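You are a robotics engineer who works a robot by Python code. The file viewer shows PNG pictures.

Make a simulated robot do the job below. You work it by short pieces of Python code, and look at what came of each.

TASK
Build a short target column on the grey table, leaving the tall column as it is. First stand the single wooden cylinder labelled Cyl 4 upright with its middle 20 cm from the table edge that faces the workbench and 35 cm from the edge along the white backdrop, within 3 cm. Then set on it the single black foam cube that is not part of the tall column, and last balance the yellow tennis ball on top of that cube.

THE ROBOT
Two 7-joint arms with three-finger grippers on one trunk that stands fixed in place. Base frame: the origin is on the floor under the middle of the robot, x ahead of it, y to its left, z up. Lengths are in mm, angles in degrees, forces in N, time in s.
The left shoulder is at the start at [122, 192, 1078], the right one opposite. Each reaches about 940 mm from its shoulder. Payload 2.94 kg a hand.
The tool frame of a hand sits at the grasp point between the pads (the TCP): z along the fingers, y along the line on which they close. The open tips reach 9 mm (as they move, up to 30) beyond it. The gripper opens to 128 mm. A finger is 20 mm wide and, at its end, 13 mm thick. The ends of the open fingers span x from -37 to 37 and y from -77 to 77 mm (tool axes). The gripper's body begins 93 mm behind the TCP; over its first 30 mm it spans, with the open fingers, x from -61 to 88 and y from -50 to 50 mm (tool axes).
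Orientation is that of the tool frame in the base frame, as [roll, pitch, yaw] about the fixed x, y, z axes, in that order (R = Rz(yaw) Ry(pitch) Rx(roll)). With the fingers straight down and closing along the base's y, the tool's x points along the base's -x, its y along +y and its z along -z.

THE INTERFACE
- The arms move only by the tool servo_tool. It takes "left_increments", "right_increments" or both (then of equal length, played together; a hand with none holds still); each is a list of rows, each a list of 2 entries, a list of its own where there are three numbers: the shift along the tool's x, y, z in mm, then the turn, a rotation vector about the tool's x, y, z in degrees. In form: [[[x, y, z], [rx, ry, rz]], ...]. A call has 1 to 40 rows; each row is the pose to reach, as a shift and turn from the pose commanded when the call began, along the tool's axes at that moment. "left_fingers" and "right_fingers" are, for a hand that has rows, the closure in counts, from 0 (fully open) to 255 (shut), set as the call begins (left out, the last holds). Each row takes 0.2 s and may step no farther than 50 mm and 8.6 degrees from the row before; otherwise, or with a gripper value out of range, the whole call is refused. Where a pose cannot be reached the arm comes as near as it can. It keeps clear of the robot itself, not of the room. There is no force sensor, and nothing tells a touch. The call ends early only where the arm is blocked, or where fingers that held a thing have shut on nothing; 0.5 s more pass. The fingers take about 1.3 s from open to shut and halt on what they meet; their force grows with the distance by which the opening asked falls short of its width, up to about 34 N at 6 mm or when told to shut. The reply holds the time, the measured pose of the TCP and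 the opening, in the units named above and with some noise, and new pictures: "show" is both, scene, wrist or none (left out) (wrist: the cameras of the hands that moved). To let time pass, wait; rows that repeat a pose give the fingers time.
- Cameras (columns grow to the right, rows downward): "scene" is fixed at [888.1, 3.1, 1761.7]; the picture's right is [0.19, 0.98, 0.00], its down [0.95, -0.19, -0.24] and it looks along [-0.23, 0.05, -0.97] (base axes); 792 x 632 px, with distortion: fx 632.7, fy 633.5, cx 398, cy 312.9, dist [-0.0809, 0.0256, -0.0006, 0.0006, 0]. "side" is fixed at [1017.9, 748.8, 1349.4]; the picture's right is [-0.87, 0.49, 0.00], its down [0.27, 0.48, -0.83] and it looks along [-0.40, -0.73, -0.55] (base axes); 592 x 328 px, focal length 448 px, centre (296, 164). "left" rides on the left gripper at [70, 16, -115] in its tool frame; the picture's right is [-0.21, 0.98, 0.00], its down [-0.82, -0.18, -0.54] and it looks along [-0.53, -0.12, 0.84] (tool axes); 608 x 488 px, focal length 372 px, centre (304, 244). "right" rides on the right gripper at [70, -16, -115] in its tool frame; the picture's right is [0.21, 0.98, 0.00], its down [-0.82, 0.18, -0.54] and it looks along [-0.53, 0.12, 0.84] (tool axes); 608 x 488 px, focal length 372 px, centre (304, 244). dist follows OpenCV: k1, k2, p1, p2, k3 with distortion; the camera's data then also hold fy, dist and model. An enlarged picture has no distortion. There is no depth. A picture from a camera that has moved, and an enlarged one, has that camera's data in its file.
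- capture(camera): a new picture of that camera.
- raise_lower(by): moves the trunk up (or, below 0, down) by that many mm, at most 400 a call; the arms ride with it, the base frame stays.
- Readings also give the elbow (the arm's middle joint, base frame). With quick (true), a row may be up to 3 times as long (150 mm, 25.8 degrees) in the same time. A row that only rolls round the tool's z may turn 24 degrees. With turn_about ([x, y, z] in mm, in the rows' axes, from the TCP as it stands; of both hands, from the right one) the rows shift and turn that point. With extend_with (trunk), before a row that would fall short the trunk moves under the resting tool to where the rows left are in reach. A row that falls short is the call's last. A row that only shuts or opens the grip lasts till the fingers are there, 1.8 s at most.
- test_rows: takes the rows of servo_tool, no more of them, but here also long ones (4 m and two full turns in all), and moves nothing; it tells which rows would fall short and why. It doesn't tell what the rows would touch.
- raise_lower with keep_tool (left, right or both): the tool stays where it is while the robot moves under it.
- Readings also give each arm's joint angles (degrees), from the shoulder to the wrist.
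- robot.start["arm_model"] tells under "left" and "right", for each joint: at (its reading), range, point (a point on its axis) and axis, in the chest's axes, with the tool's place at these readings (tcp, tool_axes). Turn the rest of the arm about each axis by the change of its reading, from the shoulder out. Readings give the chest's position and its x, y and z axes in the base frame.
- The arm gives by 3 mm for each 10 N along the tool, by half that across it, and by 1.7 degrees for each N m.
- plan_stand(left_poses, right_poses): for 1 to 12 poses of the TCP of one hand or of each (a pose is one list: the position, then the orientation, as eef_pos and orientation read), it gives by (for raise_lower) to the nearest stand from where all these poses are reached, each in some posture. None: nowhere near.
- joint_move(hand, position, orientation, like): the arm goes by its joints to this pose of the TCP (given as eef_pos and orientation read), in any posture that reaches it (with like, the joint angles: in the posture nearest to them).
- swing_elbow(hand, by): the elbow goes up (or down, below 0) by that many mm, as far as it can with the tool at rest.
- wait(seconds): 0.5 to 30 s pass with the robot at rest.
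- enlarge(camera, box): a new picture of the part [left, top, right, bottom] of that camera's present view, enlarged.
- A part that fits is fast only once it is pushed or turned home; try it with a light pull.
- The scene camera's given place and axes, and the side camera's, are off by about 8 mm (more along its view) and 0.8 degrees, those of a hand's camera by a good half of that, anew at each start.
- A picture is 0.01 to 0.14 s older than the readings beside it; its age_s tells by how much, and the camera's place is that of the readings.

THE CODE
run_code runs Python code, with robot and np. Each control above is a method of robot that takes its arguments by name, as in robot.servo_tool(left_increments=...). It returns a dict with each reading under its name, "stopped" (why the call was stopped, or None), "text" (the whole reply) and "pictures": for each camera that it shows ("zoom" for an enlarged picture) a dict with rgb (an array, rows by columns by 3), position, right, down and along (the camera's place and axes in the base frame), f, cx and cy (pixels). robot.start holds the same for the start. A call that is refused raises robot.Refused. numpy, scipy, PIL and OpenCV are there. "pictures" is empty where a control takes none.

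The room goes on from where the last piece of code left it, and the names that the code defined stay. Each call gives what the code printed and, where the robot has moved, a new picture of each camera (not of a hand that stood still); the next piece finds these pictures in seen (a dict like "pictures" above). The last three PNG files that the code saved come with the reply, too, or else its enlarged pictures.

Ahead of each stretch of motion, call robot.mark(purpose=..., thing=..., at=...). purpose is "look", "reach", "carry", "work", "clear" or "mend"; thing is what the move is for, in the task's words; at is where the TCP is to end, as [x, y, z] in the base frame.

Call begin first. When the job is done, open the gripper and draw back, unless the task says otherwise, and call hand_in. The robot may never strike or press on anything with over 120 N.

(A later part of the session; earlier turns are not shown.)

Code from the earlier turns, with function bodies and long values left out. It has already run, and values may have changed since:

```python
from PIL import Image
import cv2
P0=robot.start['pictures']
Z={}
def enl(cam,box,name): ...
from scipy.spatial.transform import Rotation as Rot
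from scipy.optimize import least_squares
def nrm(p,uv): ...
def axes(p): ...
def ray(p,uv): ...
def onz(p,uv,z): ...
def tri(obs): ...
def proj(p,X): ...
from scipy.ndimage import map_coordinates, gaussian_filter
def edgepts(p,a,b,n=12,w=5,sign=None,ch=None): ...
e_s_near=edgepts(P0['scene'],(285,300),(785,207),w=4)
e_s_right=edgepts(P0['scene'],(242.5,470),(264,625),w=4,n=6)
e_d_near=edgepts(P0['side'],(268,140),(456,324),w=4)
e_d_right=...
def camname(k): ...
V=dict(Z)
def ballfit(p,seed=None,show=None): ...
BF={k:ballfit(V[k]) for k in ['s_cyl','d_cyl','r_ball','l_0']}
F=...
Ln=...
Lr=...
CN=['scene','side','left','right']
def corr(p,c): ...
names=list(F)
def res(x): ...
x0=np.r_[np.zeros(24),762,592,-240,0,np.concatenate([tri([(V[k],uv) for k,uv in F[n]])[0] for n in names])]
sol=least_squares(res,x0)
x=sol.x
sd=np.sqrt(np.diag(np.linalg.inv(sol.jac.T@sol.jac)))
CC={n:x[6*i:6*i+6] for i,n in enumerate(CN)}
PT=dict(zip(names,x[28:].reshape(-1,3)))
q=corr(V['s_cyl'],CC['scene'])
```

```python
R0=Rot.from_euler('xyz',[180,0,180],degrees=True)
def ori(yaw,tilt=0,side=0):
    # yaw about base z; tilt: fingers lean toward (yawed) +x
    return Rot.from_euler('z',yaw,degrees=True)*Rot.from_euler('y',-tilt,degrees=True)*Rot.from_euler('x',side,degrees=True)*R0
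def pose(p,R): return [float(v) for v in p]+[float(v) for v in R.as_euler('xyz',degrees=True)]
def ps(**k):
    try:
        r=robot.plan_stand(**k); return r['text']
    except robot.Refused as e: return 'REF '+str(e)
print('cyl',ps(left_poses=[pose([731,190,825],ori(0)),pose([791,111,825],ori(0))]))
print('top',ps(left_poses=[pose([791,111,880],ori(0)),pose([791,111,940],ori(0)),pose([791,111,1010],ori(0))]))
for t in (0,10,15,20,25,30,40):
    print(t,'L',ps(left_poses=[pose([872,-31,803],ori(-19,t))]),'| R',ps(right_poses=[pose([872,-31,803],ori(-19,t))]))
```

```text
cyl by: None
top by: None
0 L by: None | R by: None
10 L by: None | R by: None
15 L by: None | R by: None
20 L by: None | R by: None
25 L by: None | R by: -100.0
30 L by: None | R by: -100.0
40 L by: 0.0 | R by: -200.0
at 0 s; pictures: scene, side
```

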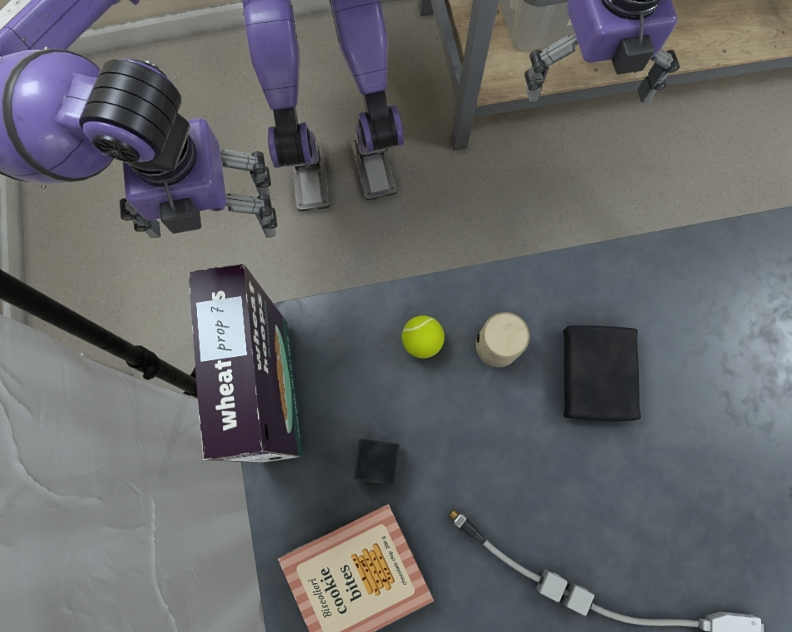

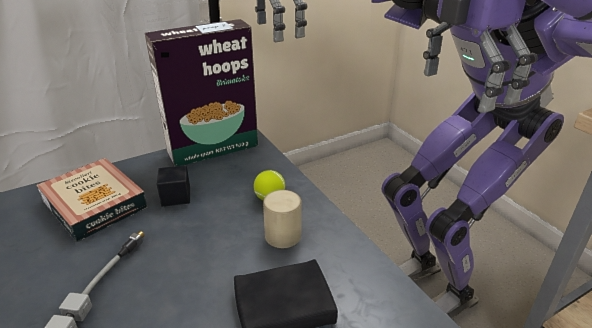

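```python
AM=robot.start['arm_model']; ST=robot.start
def fk(h,q,st=None):
    st=st or ST; m=AM[h]; R=np.eye(3);t=np.zeros(3);pts=[]
    for i in range(7):
        p=np.array(m['point'][i]);a=np.array(m['axis'][i]);a=a/np.linalg.norm(a)
        pts.append(R@p+t)
        Ri=Rot.from_rotvec(a*np.radians(q[i]-m['at'][i])).as_matrix()
        t=R@(p-Ri@p)+t;R=R@Ri
    C=np.array(st['chest axes']).T;c=np.array(st['chest position'])
    return C@(R@np.array(m['tcp'])+t)+c, C@R@np.array(m['tool_axes']).T, np.array(pts)@C.T+c
for h in('left','right'):
    p,R,pts=fk(h,ST[h+'_joint angles']);print(p,R,pts,sep='\n')
def rows_from(p0,Ra,poses):
    return [[list(map(float,Ra.inv().apply(np.array(p,float)-p0))),list(map(float,(Ra.inv()*R).as_rotvec(degrees=True)))] for p,R in poses]
CMD={h:(np.array(ST[h+'_eef_pos'],float),Rot.from_euler('xyz',ST[h+'_orientation'],degrees=True)) for h in('left','right')}
def test(h,poses):
    try: return robot.test_rows(**{h+'_increments':rows_from(*CMD[h],poses)})['text']
    except robot.Refused as e: return 'REF '+str(e)
for t in (0,5,10,15,20):
    print(t,test('left',[([700,200,950],ori(0,t)),([731,190,825],ori(0,t)),([791,111,825],ori(0,t)),([791,111,940],ori(0,t))]))
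for t in (25,30,35,40,45):
    print(t,test('left',[([780,50,980],ori(-19,t)),([872,-31,810],ori(-19,t))]))
```

```text
[ 473.59  320.78 1065.9 ]
[[-1.  0. -0.]
 [ 0.  1. -0.]
 [ 0. -0. -1.]]
[[  92.39  125.89 1073.36]
 [ 122.12  192.38 1077.97]
 [ 154.33  295.36 1094.68]
 [ 253.89  525.4  1150.05]
 [ 336.59  475.6  1206.66]
 [ 473.75  320.84 1303.91]
 [ 473.71  320.77 1248.94]]
[ 552.05 -172.4  1039.64]
[[-1.  0. -0.]
 [ 0.  1. -0.]
 [ 0. -0. -1.]]
[[  92.29 -125.31 1073.36]
 [ 125.11 -189.41 1085.56]
 [ 200.46 -267.97 1093.93]
 [ 395.59 -431.29 1128.15]
 [ 463.44 -359.14 1180.4 ]
 [ 552.09 -172.39 1277.63]
 [ 552.04 -172.44 1222.66]]
0 left hand would fall short: row 1, 2, 3, 4 (row 1: the arm would meet the robot's body; short by 260.0 mm and 0.0 degrees; no clear posture reaches the last pose from here; with extend_with the robot looks for a place from which the rows are in reach)
5 left hand would fall short: row 1, 2, 3, 4 (row 1: the arm would meet the robot's body; short by 251.0 mm and 4.0 degrees; the last pose is in reach with the trunk moved by 150.0 mm; with extend_with the robot looks for a place from which the rows are in reach)
10 left hand would fall short: row 1, 3, 4 (row 1: the arm would meet the robot's body; short by 230.0 mm and 9.0 degrees; the last pose is in reach with the trunk moved by 100.0 mm; with extend_with the robot looks for a place from which the rows are in reach)
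15 left hand would fall short: row 3, 4 (row 3: the arm would meet the robot's body; short by 23.0 mm and 0.0 degrees; the last pose is in reach with the trunk moved by 100.0 mm; with extend_with the robot looks for a place from which the rows are in reach)
20 left hand would fall short: row 3, 4 (row 3: the arm would meet the robot's body; short by 11.0 mm and 0.0 degrees; the last pose is in reach with the trunk moved by 50.0 mm; with extend_with the robot looks for a place from which the rows are in reach)
25 left hand would fall short: row 1, 2 (row 1: the arm would meet the robot's body; short by 391.0 mm and 29.0 degrees; no clear posture reaches the last pose from here; it does with the tool turned by [-5.0, -14.0, 0.0] degrees about the base axes; with extend_with the robot looks for a place from which the rows are in reach)
30 left hand would fall short: row 1, 2 (row 1: the arm would meet the robot's body; short by 382.0 mm and 32.0 degrees; no clear posture reaches the last pose from here; it does with the tool turned by [5.0, -13.0, 5.0] degrees about the base axes; with extend_with the robot looks for a place from which the rows are in reach)
35 left hand would fall short: row 1, 2 (row 1: the arm would meet the robot's body; short by 370.0 mm and 35.0 degrees; the last pose is in reach with the trunk moved by 50.0 mm; with extend_with the robot looks for a place from which the rows are in reach)
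40 left hand would fall short: row 1 (row 1: the arm would meet the robot's body; short by 279.0 mm and 29.0 degrees; another posture of the arm reaches the last pose; with extend_with the robot looks for a place from which the rows are in reach)
45 every row is in reach
at 0 s; pictures: scene, side
```

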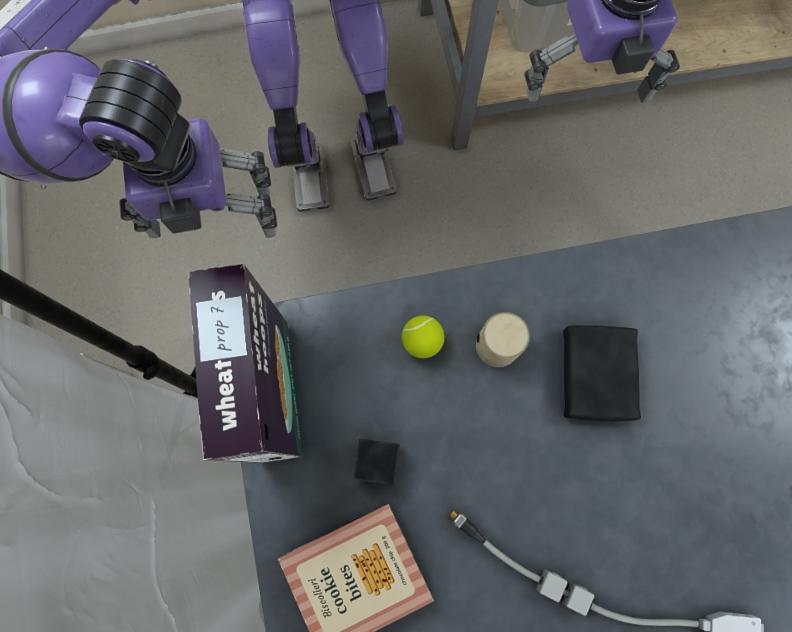

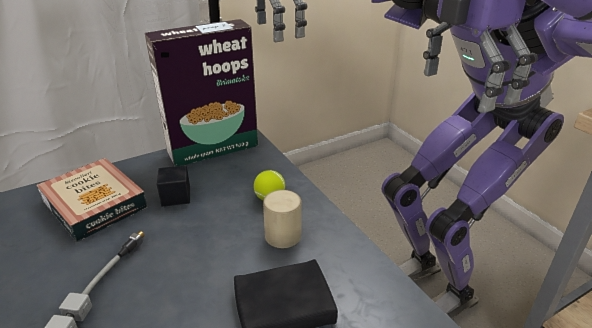

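```python
def C(p,cam): return corr(p,CC[cam])
pl=P0['left']; p0,Ra=CMD['left']
def toolplane(p,uv,y,p0,Ra):
    o,d=ray(p,uv);o=Ra.inv().apply(o-p0);d=Ra.inv().apply(d);return o+d*(y-o[1])/d[1]
for nm,y,uvs in [('single',-64,[(277,479),(317,558),(243,658),(186,574)]),('two a',64,[(958,188),(957,308),(1050,366),(1060,222)]),('two b',64,[(950,472),(949,556),(1016,645),(1022,570)])]:
    for uv in uvs: print(nm,toolplane(pl,np.array(uv)/2,y,p0,Ra),toolplane(C(pl,'left'),np.array(uv)/2,y,p0,Ra))
kb,e=tri([(C(Z['s_cyl'],'scene'),(460,306)),(C(Z['l_cyl'],'left'),(176,222)),(C(Z['r_ball'],'right'),(364,251))]);print(kb,e,kb-PT['cyltop'],np.degrees(np.arctan2(*(kb-PT['cyltop'])[1::-1])))
for tc in (35,38,40,45):
  for tb in (5,10,15,20):
    L=[pose([725,192,818],ori(-10,40)),pose([785,113,818],ori(-10,40)),pose([861,-27,812],ori(-19,tc)),pose([780,115,897],ori(-19,tc)),pose([780,115,930],ori(-19,tc)),pose([697,73,807],ori(10,15)),pose([789,111,952],ori(-10,tb)),pose([789,111,980],ori(-10,tb))]
    print(tc,tb,ps(left_poses=L))
for tb in (0,3,5,8,10,15,20,25,30): print(tb,ps(left_poses=[pose([789,111,952],ori(-10,tb))]),ps(left_poses=[pose([697,73,807],ori(10,tb))]))
enl('side',[405,0,555,125],'d_lh')
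enl('side',[235,0,325,55],'d_rh')
enl('scene',[100,100,300,250],'s_rh')
```

```text
single [  7.88 -64.     7.75] [  9.71 -64.     6.04]
single [-11.39 -64.     6.8 ] [ -9.05 -64.     5.27]
single [ -7.09 -64.   -25.69] [ -5.17 -64.   -26.34]
single [ 11.54 -64.   -25.7 ] [ 12.96 -64.   -26.5 ]
two a [34.85 64.    6.95] [33.53 64.   13.89]
two a [15.6  64.    5.72] [13.42 64.   12.79]
two a [ 18.45  64.   -24.85] [ 16.16  64.   -19.24]
two a [ 36.87  64.   -23.58] [ 35.4   64.   -18.08]
two b [-17.85  64.     6.28] [-21.52  64.    13.71]
two b [-38.01  64.     5.33] [-42.6   64.    12.92]
two b [-34.28  64.   -23.81] [-38.88  64.   -17.63]
two b [-18.05  64.   -23.22] [-21.92  64.   -17.18]
[720.13 155.79 801.38] [0.25 0.58 0.4 ] [-10.79 -34.66 -43.95] -107.29077742151887
35 5 by: None
35 10 by: None
35 15 by: None
35 20 by: None
38 5 by: None
38 10 by: None
38 15 by: 100.0
38 20 by: 100.0
40 5 by: None
40 10 by: None
40 15 by: 100.0
40 20 by: 100.0
45 5 by: None
45 10 by: None
45 15 by: 100.0
45 20 by: 100.0
0 by: None by: 0.0
3 by: None by: 0.0
5 by: None by: 0.0
8 by: None by: 0.0
10 by: 100.0 by: 0.0
15 by: 100.0 by: 0.0
20 by: 100.0 by: 0.0
25 by: 100.0 by: 0.0
30 by: 0.0 by: 0.0
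d_lh (328, 592, 3) {'position': array([1017.9,  748.8, 1349.4]), 'right': array([-0.87,  0.49,  0.  ]), 'down': array([ 0.27,  0.48, -0.83]), 'along': array([-0.4 , -0.73, -0.55]), 'f': 1176.4, 'cx': -184.7, 'cy': 430.3, 'age_s': 0.08}
d_rh (328, 592, 3) {'position': array([1017.9,  748.8, 1349.4]), 'right': array([-0.87,  0.49,  0.  ]), 'down': array([ 0.27,  0.48, -0.83]), 'along': array([-0.4 , -0.73, -0.55]), 'f': 2673.7, 'cx': 391.4, 'cy': 978.0, 'age_s': 0.08}
s_rh (632, 792, 3) {'position': array([ 888.1,    3.1, 1761.7]), 'right': array([0.19, 0.98, 0.  ]), 'down': array([ 0.95, -0.19, -0.24]), 'along': array([-0.23,  0.05, -0.97]), 'f': 2413.5, 'cx': 1166.8, 'cy': 852.1, 'age_s': 0.042}
at 0 s; pictures: scene, side, d_lh.png, d_rh.png, s_rh.png
```

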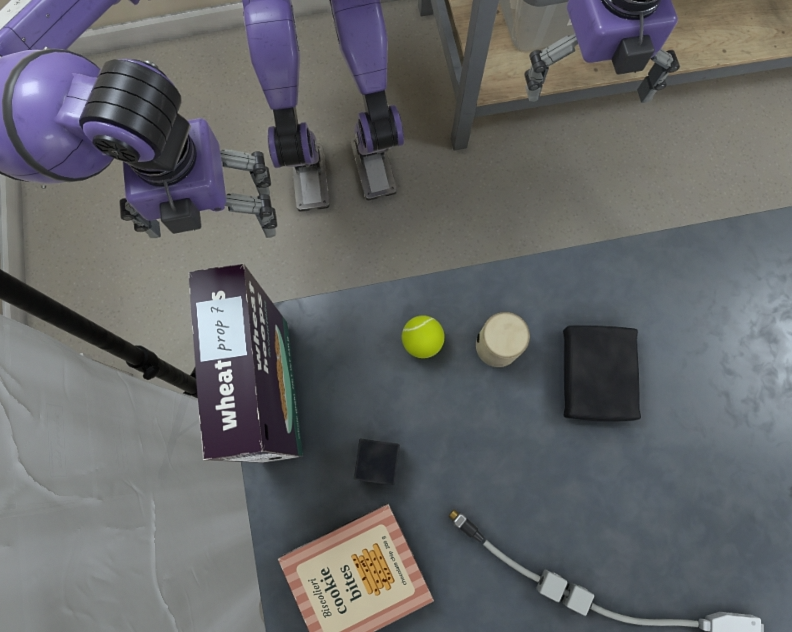

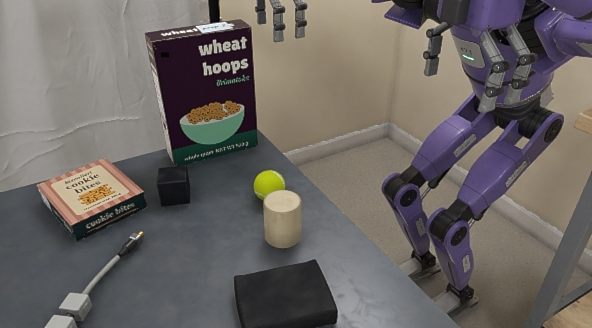

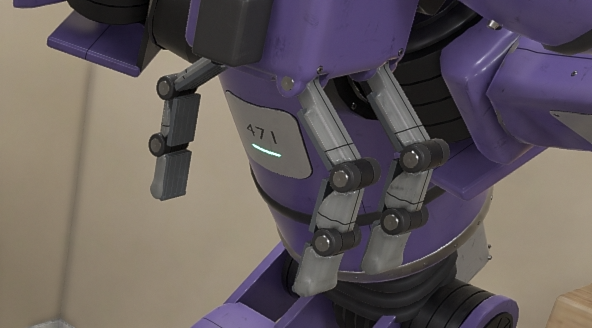

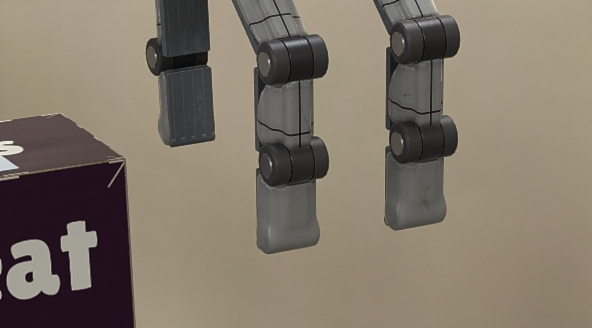

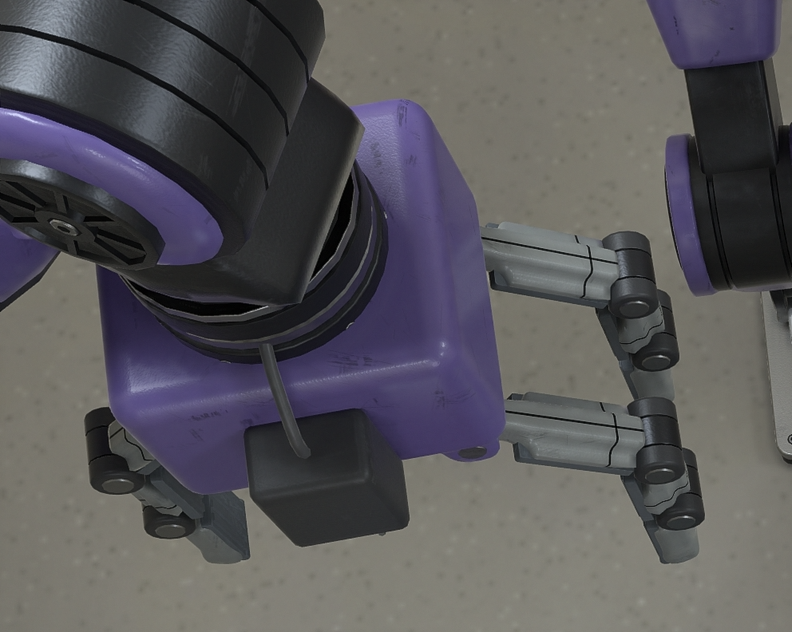

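```python
def enlb(cam,box,name,g=0.6):
    r=robot.enlarge(camera=cam,box=[int(v) for v in box]); p=r['pictures']['zoom']; Z[name]=p
    Image.fromarray((255*(p['rgb']/255.)**g).astype(np.uint8)).save(name+'.png'); return p
_=enlb('left',[30,225,180,345],'l_f1')
_=enlb('left',[455,70,605,190],'l_f2')
_=enlb('left',[455,215,605,335],'l_f3')
```

```text
at 0 s; pictures: l_f1.png, l_f2.png, l_f3.png
```

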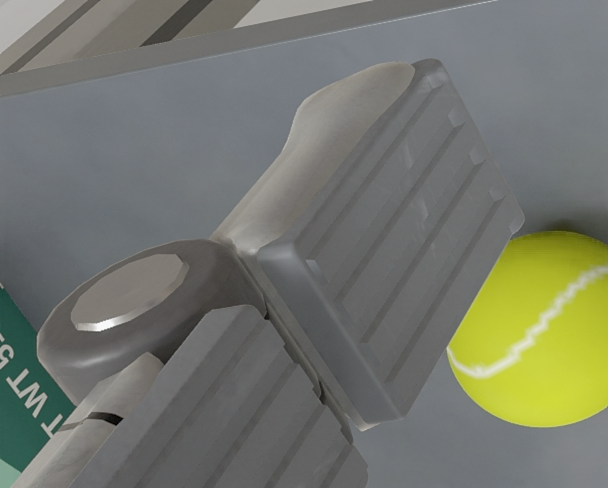

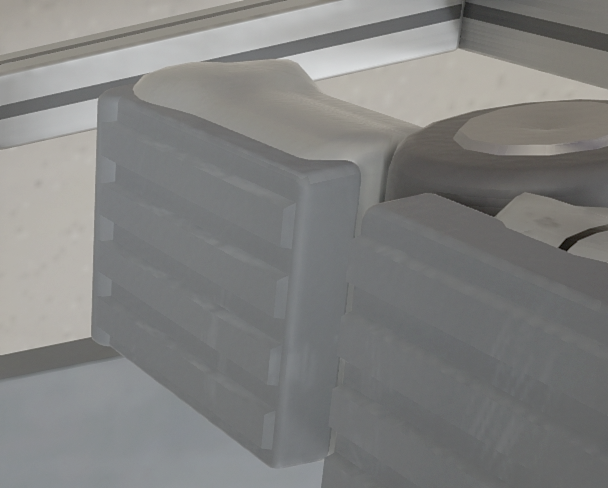

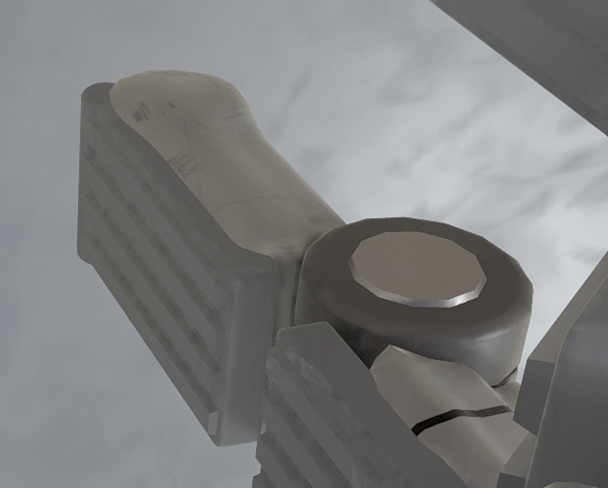

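```python
_=enlb('right',[5,150,155,270],'r_f1')
_=enlb('right',[455,160,605,280],'r_f2')
_=enlb('right',[390,270,540,390],'r_f3')
```

```text
at 0 s; pictures: r_f1.png, r_f2.png, r_f3.png
```

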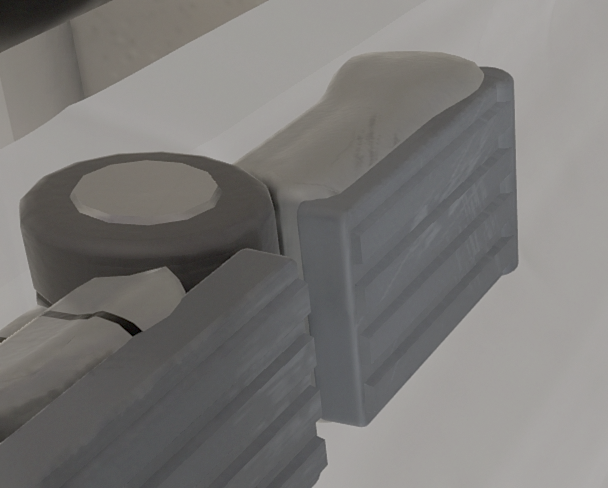

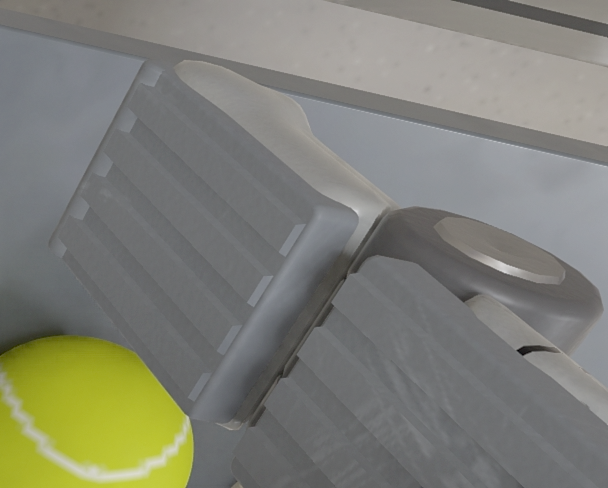

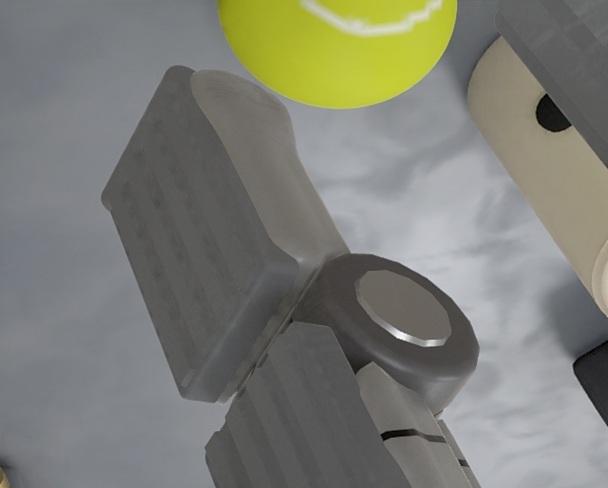

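```python
V.update(Z)
FG=[]
for k,xc,sy,uvs in [('l_f1',0,-1,[(441,62),(526,222),(403,419),(292,246)]),('l_f2',1,1,[(97,92),(91,339),(273,467),(302,175)]),('l_f3',-1,1,[(81,91),(77,255),(217,447),(236,272)]),
                    ('r_f1',0,-1,[(513,76),(519,266),(364,427),(344,209)]),('r_f2',1,1,[(144,60),(48,246),(193,419),(316,207)]),('r_f3',-1,1,[(169,68),(100,201),(184,399),(268,266)])]:
    for uv,(sx,tip) in zip(uvs,[(1,1),(-1,1),(-1,0),(1,0)]): FG.append((k,camname(k),uv,'pad',xc,sy,sx,tip))
for k,h,uv,xc,sy,sx,j in [('l_f1','left',(128,290),0,-1,1,1),('l_f3','left',(418,268),-1,1,1,1),('r_f1','right',(146,189),0,-1,1,1),('r_f2','right',(499,248),1,1,1,1),('r_f3','right',(403,306),-1,1,1,1),
  ('s_rh','right',(165,529),0,-1,-1,1),('s_rh','right',(656,361),1,1,-1,1),('s_rh','right',(679,520),-1,1,-1,1),('s_rh','right',(113,483),0,-1,-1,0),('s_rh','right',(636,309),1,1,-1,0),('s_rh','right',(663,474),-1,1,-1,0),
  ('d_rh','right',(152,56),0,-1,-1,1),('d_rh','right',(265,164),-1,1,-1,1),('d_rh','right',(396,140),1,1,-1,1),('d_rh','right',(264,62),-1,1,-1,0),('d_rh','right',(398,41),1,1,-1,0),
  ('d_lh','left',(156,145),0,-1,-1,1),('d_lh','left',(322,243),-1,1,-1,1),('d_lh','left',(390,223),1,1,-1,1),('d_lh','left',(164,88),0,-1,-1,0),('d_lh','left',(340,178),-1,1,-1,0),('d_lh','left',(410,159),1,1,-1,0)]:
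    FG.append((k,h,uv,'pin',xc,sy,sx,j))
g0=np.array([27,9.6,64.3,8.3,-24,12,77,-27,13,77,-65.]);gs=np.array([.4,.5,.4,.8,5,3,5,5,3,5,10])
HP={h:(np.array(ST[h+'_eef_pos'],float),Rot.from_euler('xyz',ST[h+'_orientation'],degrees=True)) for h in('left','right')}
nb=len(x0)
def res2(y):
    r=list(res(y[:nb])); g=y[nb:]; Cc={n:y[6*i:6*i+6] for i,n in enumerate(CN)}
    Q={k:corr(V[k],Cc[camname(k)]) for k in set(f[0] for f in FG)}
    for k,h,uv,kind,xc,sy,sx,j in FG:
        if kind=='pad': t=[xc*g[0]+sx*g[1],sy*g[2],g[3] if j else g[4]]
        else:
            a=g[5:8] if j else g[8:11]; t=[xc*g[0]+sx*a[0],sy*a[1],a[2]]
        pt=HP[h][0]+HP[h][1].apply(t); o,d=ray(Q[k],uv); r+=list(np.cross(pt-o,d)/(0.4 if k[0] in 'lr' else 0.9))
    return np.r_[r,(g-g0)/gs]
sol2=least_squares(res2,np.r_[sol.x,g0]); y=sol2.x; sd=np.sqrt(np.diag(np.linalg.inv(sol2.jac.T@sol2.jac)))
print(sol2.cost,len(sol2.fun)); CC={n:y[6*i:6*i+6] for i,n in enumerate(CN)}; print(CC); print(y[24:28],sd[24:28]); print(y[nb:])
PT=dict(zip(names,y[28:nb].reshape(-1,3)))
for n in names: print(n,PT[n])
for k in BF: print(k,2*np.sin(BF[k][1])*np.linalg.norm(PT['ball']-corr(V[k],CC[camname(k)])['position']))
```

```text
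55.94699627075679 408
{'scene': array([-6.87,  1.66,  7.6 ,  0.03,  0.08, -0.1 ]), 'side': array([  0.53,   5.98, -15.06,  -0.08,   0.37,   0.38]), 'left': array([-0.37, -0.16,  0.09,  0.66, -0.11, -0.11]), 'right': array([ 2.71,  1.97, -3.41,  0.25,  0.09, -0.5 ])}
[ 757.84  591.06 -239.89    0.07] [1.1  0.6  0.81 0.08]
[ 26.92   9.82  64.42   8.18 -20.8   10.92  76.62 -24.15  11.27  78.06 -60.48]
ball [700.23  74.04 790.56]
cyltop [731.13 191.63 842.5 ]
c_mp [855.2    6.23 816.17]
c_mm [836.48 -48.28 817.52]
c_pp [910.59 -12.3  817.06]
c_pm [891.79 -67.7  817.29]
Tc_mp [854.81   6.32 758.15]
Tc_mm [837.13 -48.9  758.18]
Tc_pp [910.89 -12.39 758.3 ]
k1 [935.87 -25.84 799.06]
k2 [ 982.22 -196.88  798.73]
k3 [1079.49   11.6   798.98]
Tk1 [936.54 -26.45 758.03]
Tk3 [1079.91   12.16  758.04]
plug [968.35  63.96 768.73]
w1 [ 629.02 -133.92 1060.48]
w2 [ 624.84 -198.42 1060.35]
w3 [ 842.98 -143.32 1060.33]
w4 [ 840.25 -207.58 1060.08]
Tw3 [ 842.85 -143.41  758.67]
Tw1 [ 629.16 -133.96  757.54]
s_cyl 65.9178778783873
d_cyl 65.58000888626835
r_ball 65.86946391774663
l_0 64.5330544844756
at 0 s; pictures: none, as the robot has not moved
```

```python
ZT=758.0; TGT=np.array([791.1,110.1]); CYL=PT['cyltop'][:2].copy(); BALL=PT['ball'].copy()
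CUBE=np.mean([PT[k] for k in('c_mp','c_mm','c_pp','c_pm')],0)
for uv in [(565,327),(637,329),(640,418),(565,416)]: print('wallet',onz(C(P0['scene'],'scene'),uv,785))
robot.mark(purpose='reach',thing='wooden cylinder Cyl 4',at=[725.6,191.1,821.0])
r=robot.raise_lower(by=100,keep_tool='left'); print(r['text']); LAST=r
def meas(r,h='left'): return np.array(r[h+'_eef_pos'],float),Rot.from_euler('xyz',r[h+'_orientation'],degrees=True)
CMD['left']=meas(r)
def fw(yaw): return np.array([np.cos(np.radians(yaw)),np.sin(np.radians(yaw)),0])
Rc=ori(5,42); gc=np.r_[CYL,ZT+63]-5.5*fw(5); pc=np.r_[TGT,ZT+63]-5.5*fw(5)
Rk=ori(-19,40); gk=np.r_[CUBE[:2],ZT+52]-12*fw(-19); pk=np.r_[TGT,ZT+85+52]-12*fw(-19)
up=np.array([0,0,1.])
print(test('left',[(gc+up*95-fw(5)*55,Rc),(gc,Rc),(gc+up*25,Rc),(pc+up*25,Rc),(pc,Rc),(pc+up*110-fw(5)*20,Rc),(gk+up*110-fw(-19)*25,Rk),(gk,Rk),(gk+up*120-fw(-19)*15,Rk),(pk+up*30,Rk),(pk,Rk),(pk+up*70-fw(-19)*50,Rk),([680,72,920],ori(10,12)),([697,73,807],ori(10,12)),([697,73,985],ori(0,12)),([788,110,985],ori(-10,12)),([788,110,951],ori(-10,12))]))
```

```text
wallet [727.17 297.64 785.  ]
wallet [752.61 410.25 785.  ]
wallet [888.39 376.4  785.  ]
wallet [862.14 262.88 785.  ]
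clock: 2.3
left_eef_pos: [473.4, 321.6, 1066.0]
left_orientation: [-179.9, 0.0, -180.0]
left_grip_width: 128.0
left_joint angles: [74.7, 99.2, -26.1, 118.1, 106.0, -99.9, 45.1]
left_elbow: [219.9, 532.7, 1237.8]
right_eef_pos: [552.0, -172.6, 1138.3]
right_orientation: [179.9, 0.0, 179.9]
right_grip_width: 128.0
right_joint angles: [109.6, 70.0, -44.9, 103.0, -78.0, 115.0, -117.7]
right_elbow: [385.6, -426.4, 1229.5]
trunk travel left (down, up): [-386.0, 161.0]
chest position: [58.4, -0.7, 1177.4]
chest axes: [[0.8673, 0.0, -0.4977], [0.0, 1.0, 0.0001], [0.4977, -0.0001, 0.8673]]
left hand would fall short: row 16, 17 (row 16: the arm would meet the robot's body; short by 85.0 mm and 9.0 degrees; the last pose is in reach with the trunk moved by 50.0 mm; with extend_with the robot looks for a place from which the rows are in reach)
at 2 s; pictures: scene, right, side
```

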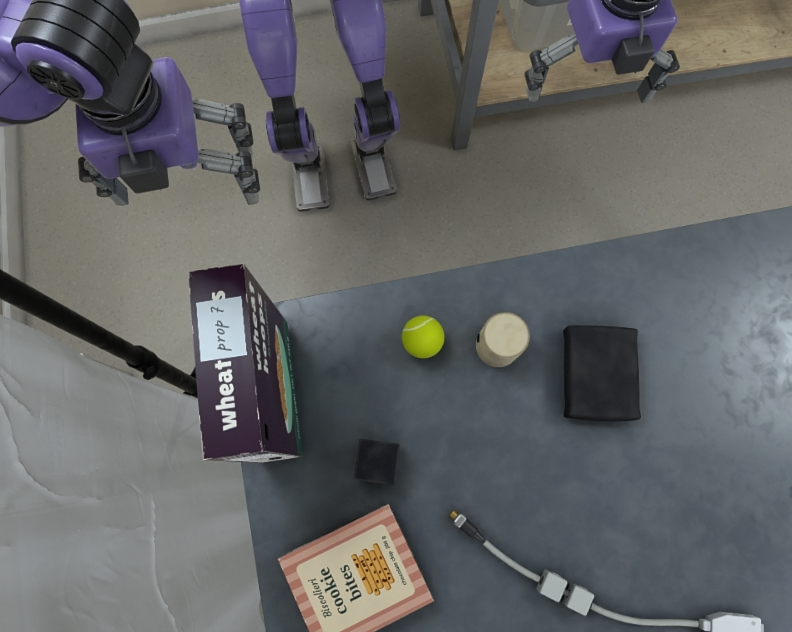

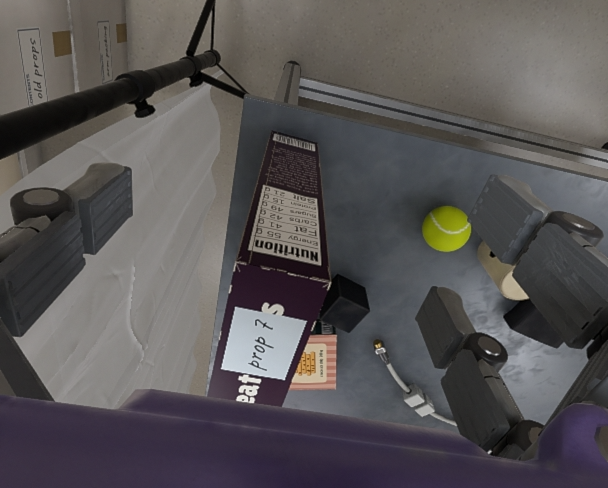

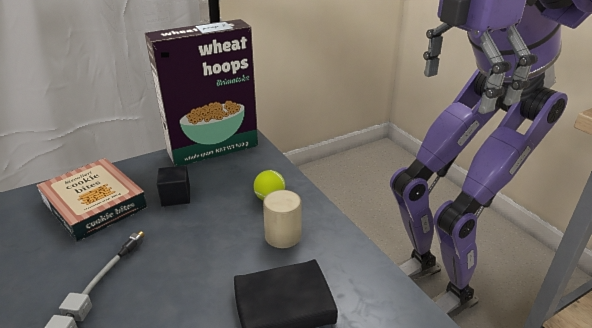

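```python
from scipy.interpolate import BSpline
def path(ctrl,h='left',vmax=42,wmax=7.5,nmin=3,start=None):
    # smooth B-spline from the commanded pose by control poses, eased at both ends
    p0,Ra=start or CMD[h]
    Q=np.array([np.r_[p0,0,0,0]]+[np.r_[p,(Ra.inv()*R).as_rotvec(degrees=True)] for p,R in ctrl])
    k=min(2,len(Q)-1); kn=np.r_[[0]*k,np.linspace(0,1,len(Q)-k+1),[1]*k]
    S=BSpline(kn,Q,k)(np.linspace(0,1,600)); d=np.diff(S,axis=0)
    L=np.r_[0,np.cumsum(np.maximum(np.linalg.norm(d[:,:3],axis=1)/vmax,np.linalg.norm(d[:,3:],axis=1)/wmax))]
    tt=np.linspace(0,1,400); v=np.sin(np.pi/2*np.clip(np.minimum(tt/0.25,(1-tt)/0.35),0,1)); s=np.cumsum(v); s/=s[-1]
    n=max(nmin,int(np.ceil(L[-1]/v.mean()*1.01)))
    u=np.interp(np.arange(1,n+1)/n,tt,s)*L[-1]
    W=np.array([np.interp(u,L,S[:,j]) for j in range(6)]).T
    return [(w[:3],Ra*Rot.from_rotvec(w[3:],degrees=True)) for w in W]
def go(poses,fingers=None,show=None,h='left'):
    global LAST
    k={h+'_increments':rows_from(*CMD[h],poses)}
    if fingers is not None:k[h+'_fingers']=int(fingers)
    if show:k['show']=show
    r=robot.servo_tool(**k);LAST=r;p,R=meas(r,h)
    print('rows',len(poses),'stopped',r['stopped'],'t',r['clock'],'pos',p,'err',p-poses[-1][0],'rot err',(R*poses[-1][1].inv()).as_rotvec(degrees=True),'w',r[h+'_grip_width'],'elbow',r[h+'_elbow'],'chest',r['chest position'])
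    CMD[h]=(np.array(poses[-1][0],float),poses[-1][1]) if not r['stopped'] else (p,R)
    if r['stopped']: print(r['text'])
    return r
pre=gc+up*80-fw(5)*48
pp=path([(pre+up*70-fw(5)*60,ori(5,36)),(pre,Rc)])
t=test('left',pp);print(t)
if 'every row' in t:
    r=go(pp,fingers=60,show='both')
```

```text
every row is in reach
rows 10 stopped None t 4.6 pos [677.9 185.9 899.7] err [ 0.06 -1.07 -1.3 ] rot err [ 0.07  0.11 -0.03] w 98.2 elbow [333.0, 452.5, 1063.8] chest [58.4, -0.6, 1177.9]
at 5 s; pictures: scene, left, side
```

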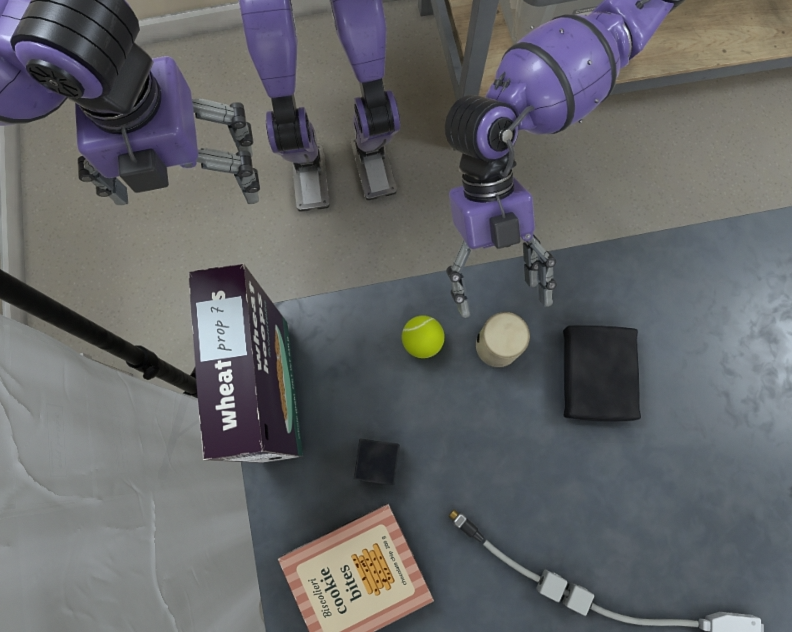

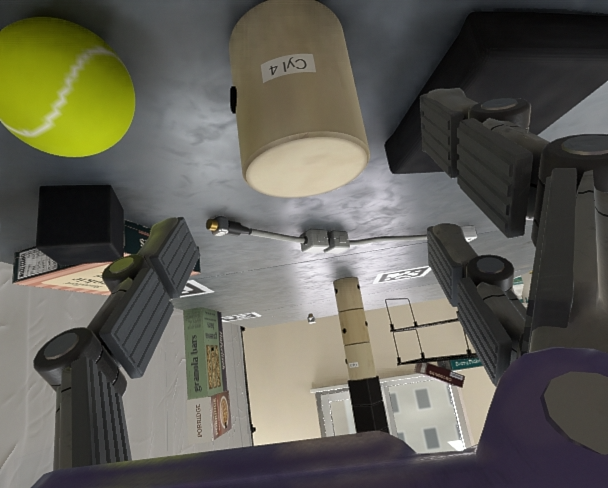

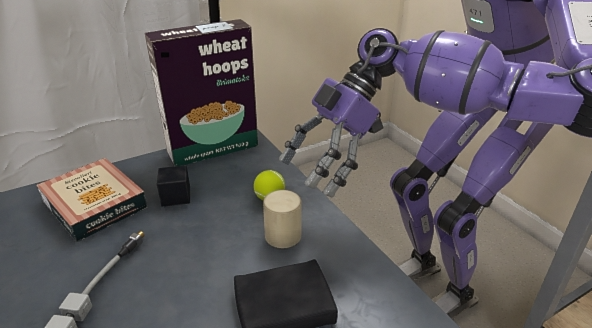

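```python
def circ(c,r,z,n=72):
    a=np.linspace(0,2*np.pi,n); return np.c_[c[0]+r*np.cos(a),c[1]+r*np.sin(a),np.full(n,z)]
def cubel(c,z0,yaw,s=59.5):
    f=fw(yaw)*s/2;l=fw(yaw+90)*s/2;b=np.array([np.r_[c[:2],z0]+a*f+e*l for a,e in[(1,1),(1,-1),(-1,-1),(-1,1),(1,1)]])
    return [b,b+up*s]+[np.array([q,q+up*s]) for q in b[:4]]
def sph(p,c,r):
    d=c-p['position'];D=np.linalg.norm(d);d=d/D;u=np.cross(d,[0.1,0.2,1]);u/=np.linalg.norm(u);v=np.cross(d,u);a=np.linspace(0,2*np.pi,72)[:,None]
    return c-d*r*r/D+r*np.sqrt(1-r*r/D/D)*(u*np.cos(a)+v*np.sin(a))
def over(p,curves,name,sc=2,g=0.7):
    im=cv2.resize((255*(p['rgb']/255.)**g).astype(np.uint8),None,fx=sc,fy=sc,interpolation=cv2.INTER_CUBIC)
    for c in curves:
        uv=(proj(p,c)+.5)*sc-.5; cv2.polylines(im,[np.round(uv*16).astype(np.int32)],False,(255,0,0),1,cv2.LINE_AA,4)
    Image.fromarray(im).save(name+'.png')
W1=seen['left']; p=C(W1,'left')
over(p,[circ(CYL,34.2,ZT+1),circ(CYL,34.2,ZT+83),sph(p,BALL,32.9)]+cubel(CUBE,ZT,-19),'ov')
b=ballfit(W1);o,d=ray(p,b[0]);print(b,np.cross(np.cross(d,BALL-o),d),o+d*32.9/np.sin(b[1]))
_=enlb('left',[160,250,500,470],'tall',1)
```

```text
(array([64.35, 90.39]), np.float64(0.13633530739983749), np.float64(0.7318840579710145)) [-0.6   0.06 -0.67] [700.47  74.25 791.57]
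at 5 s; pictures: ov.png, tall.png
```

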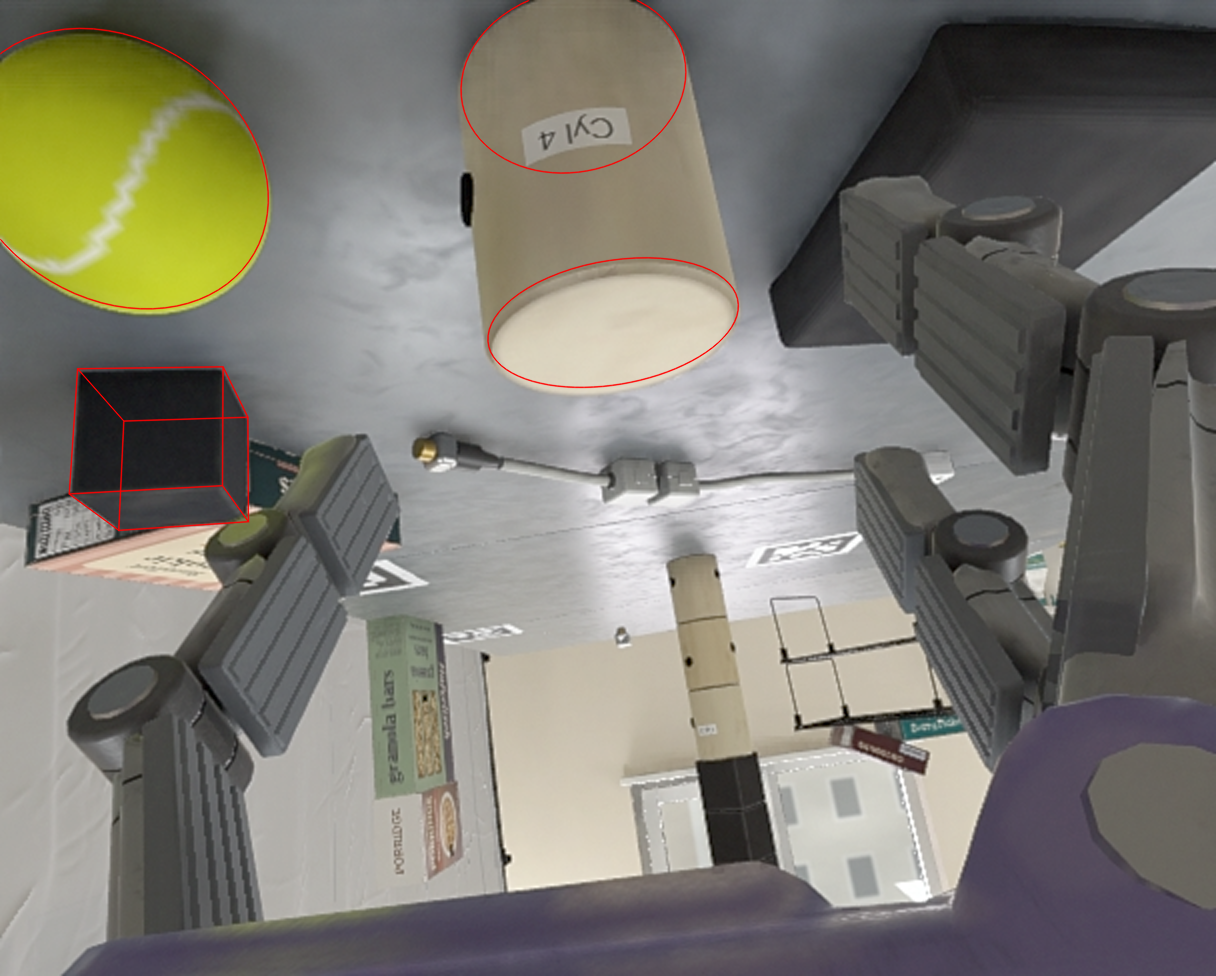

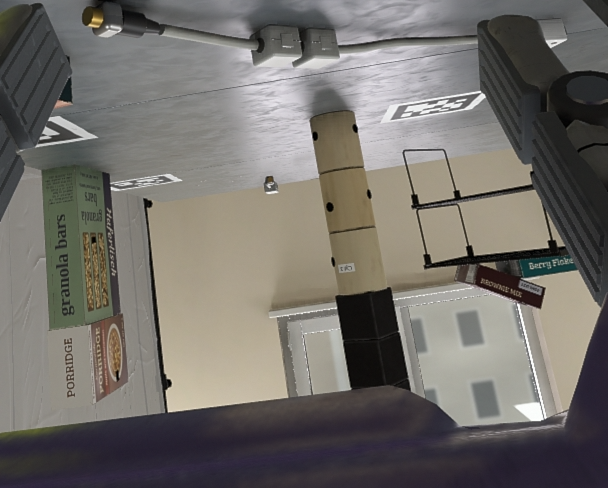

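```python
ZT=758.7; OFF=np.array([0,1.0,1.2])
gc=np.r_[CYL,ZT+62]-5.5*fw(5); pc=np.r_[TGT,ZT+62]-5.5*fw(5)
r=go(path([(gc+OFF,Rc)],vmax=25))
r=go([CMD['left']],fingers=138,show='both')
_=enlb('side',[225,130,385,260],'z1',0.9)
_=enlb('scene',[440,260,580,390],'z2',0.9)
```

```text
rows 5 stopped None t 6.0 pos [726.5 191.  820.5] err [ 0.85 -1.15 -1.4 ] rot err [ 0.01 -0.1  -0.2 ] w 98.2 elbow [341.2, 428.0, 1026.2] chest [58.5, -0.6, 1176.9]
rows 1 stopped None t 7.0 pos [726.2 191.  822.2] err [ 0.55 -1.15  0.3 ] rot err [ 0.01 -0.1  -0.2 ] w 69.5 elbow [341.2, 428.0, 1026.2] chest [58.5, -0.6, 1176.9]
at 7 s; pictures: scene, left, side, z1.png, z2.png
```

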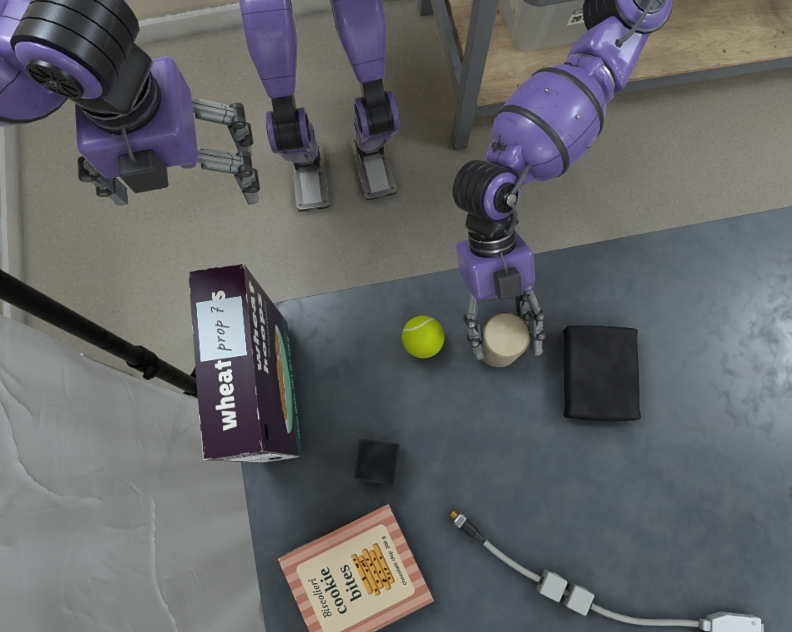

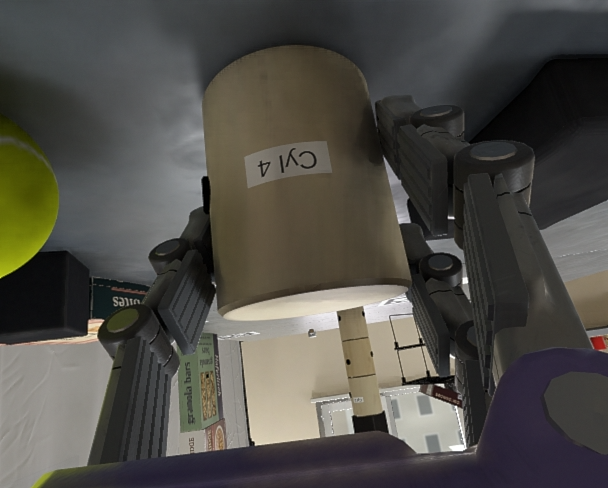

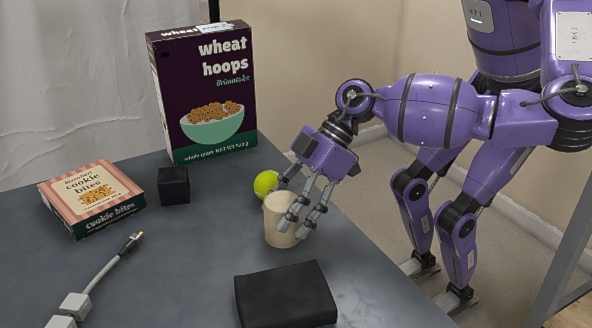

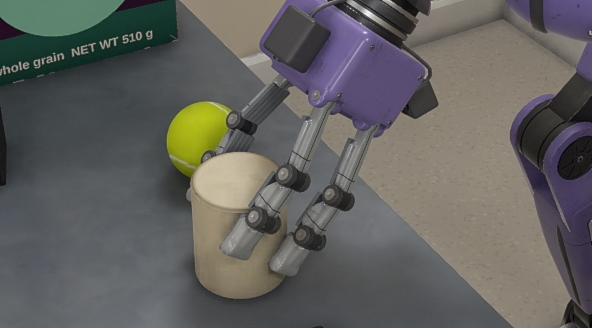

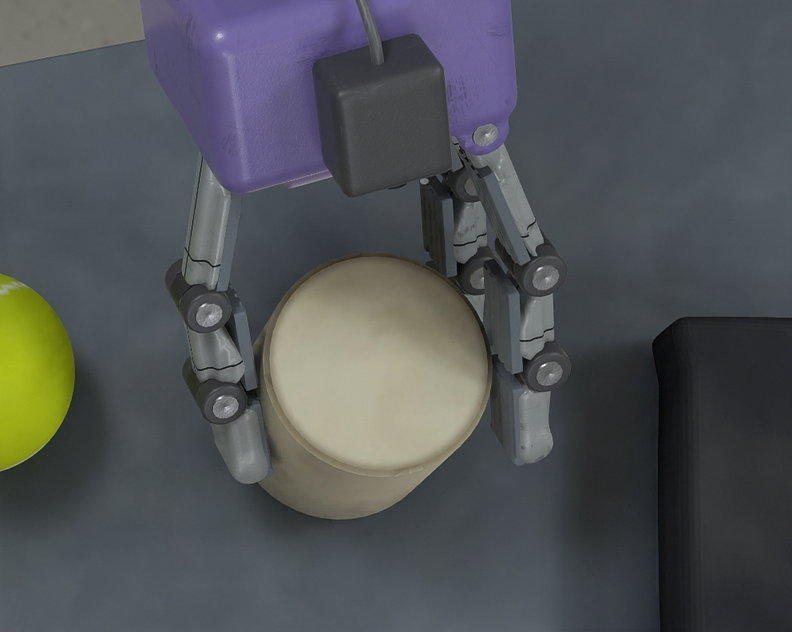

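```python
Wg=seen['left']
over(C(Wg,'left'),[circ(CYL,34.4,ZT+1),circ(CYL,34.4,ZT+83)],'ov0')
robot.mark(purpose='carry',thing='wooden cylinder Cyl 4',at=[float(v) for v in pc])
r=go(path([(gc+OFF+up*40,Rc),(pc+OFF+up*40,Rc),(pc+OFF+up*12,Rc)],vmax=25),show='both')
Wh=r['pictures']['left']
over(C(Wh,'left'),[circ(TGT,34.4,ZT+13),circ(TGT,34.4,ZT+95)],'ov1')
zs=robot.enlarge(camera='side',box=[130,130,290,260])['pictures']['zoom']
over(C(zs,'side'),[circ(TGT,34.4,ZT+13),circ(TGT,34.4,ZT+95)],'ov2')
```

```text
rows 8 stopped None t 8.9 pos [786.7 110.1 833.4] err [ 1.08 -0.52 -0.5 ] rot err [ 0.08 -0.09 -0.13] w 69.5 elbow [399.0, 346.8, 1018.3] chest [58.9, -1.1, 1176.8]
at 9 s; pictures: scene, left, side, ov0.png, ov1.png, ov2.png
```

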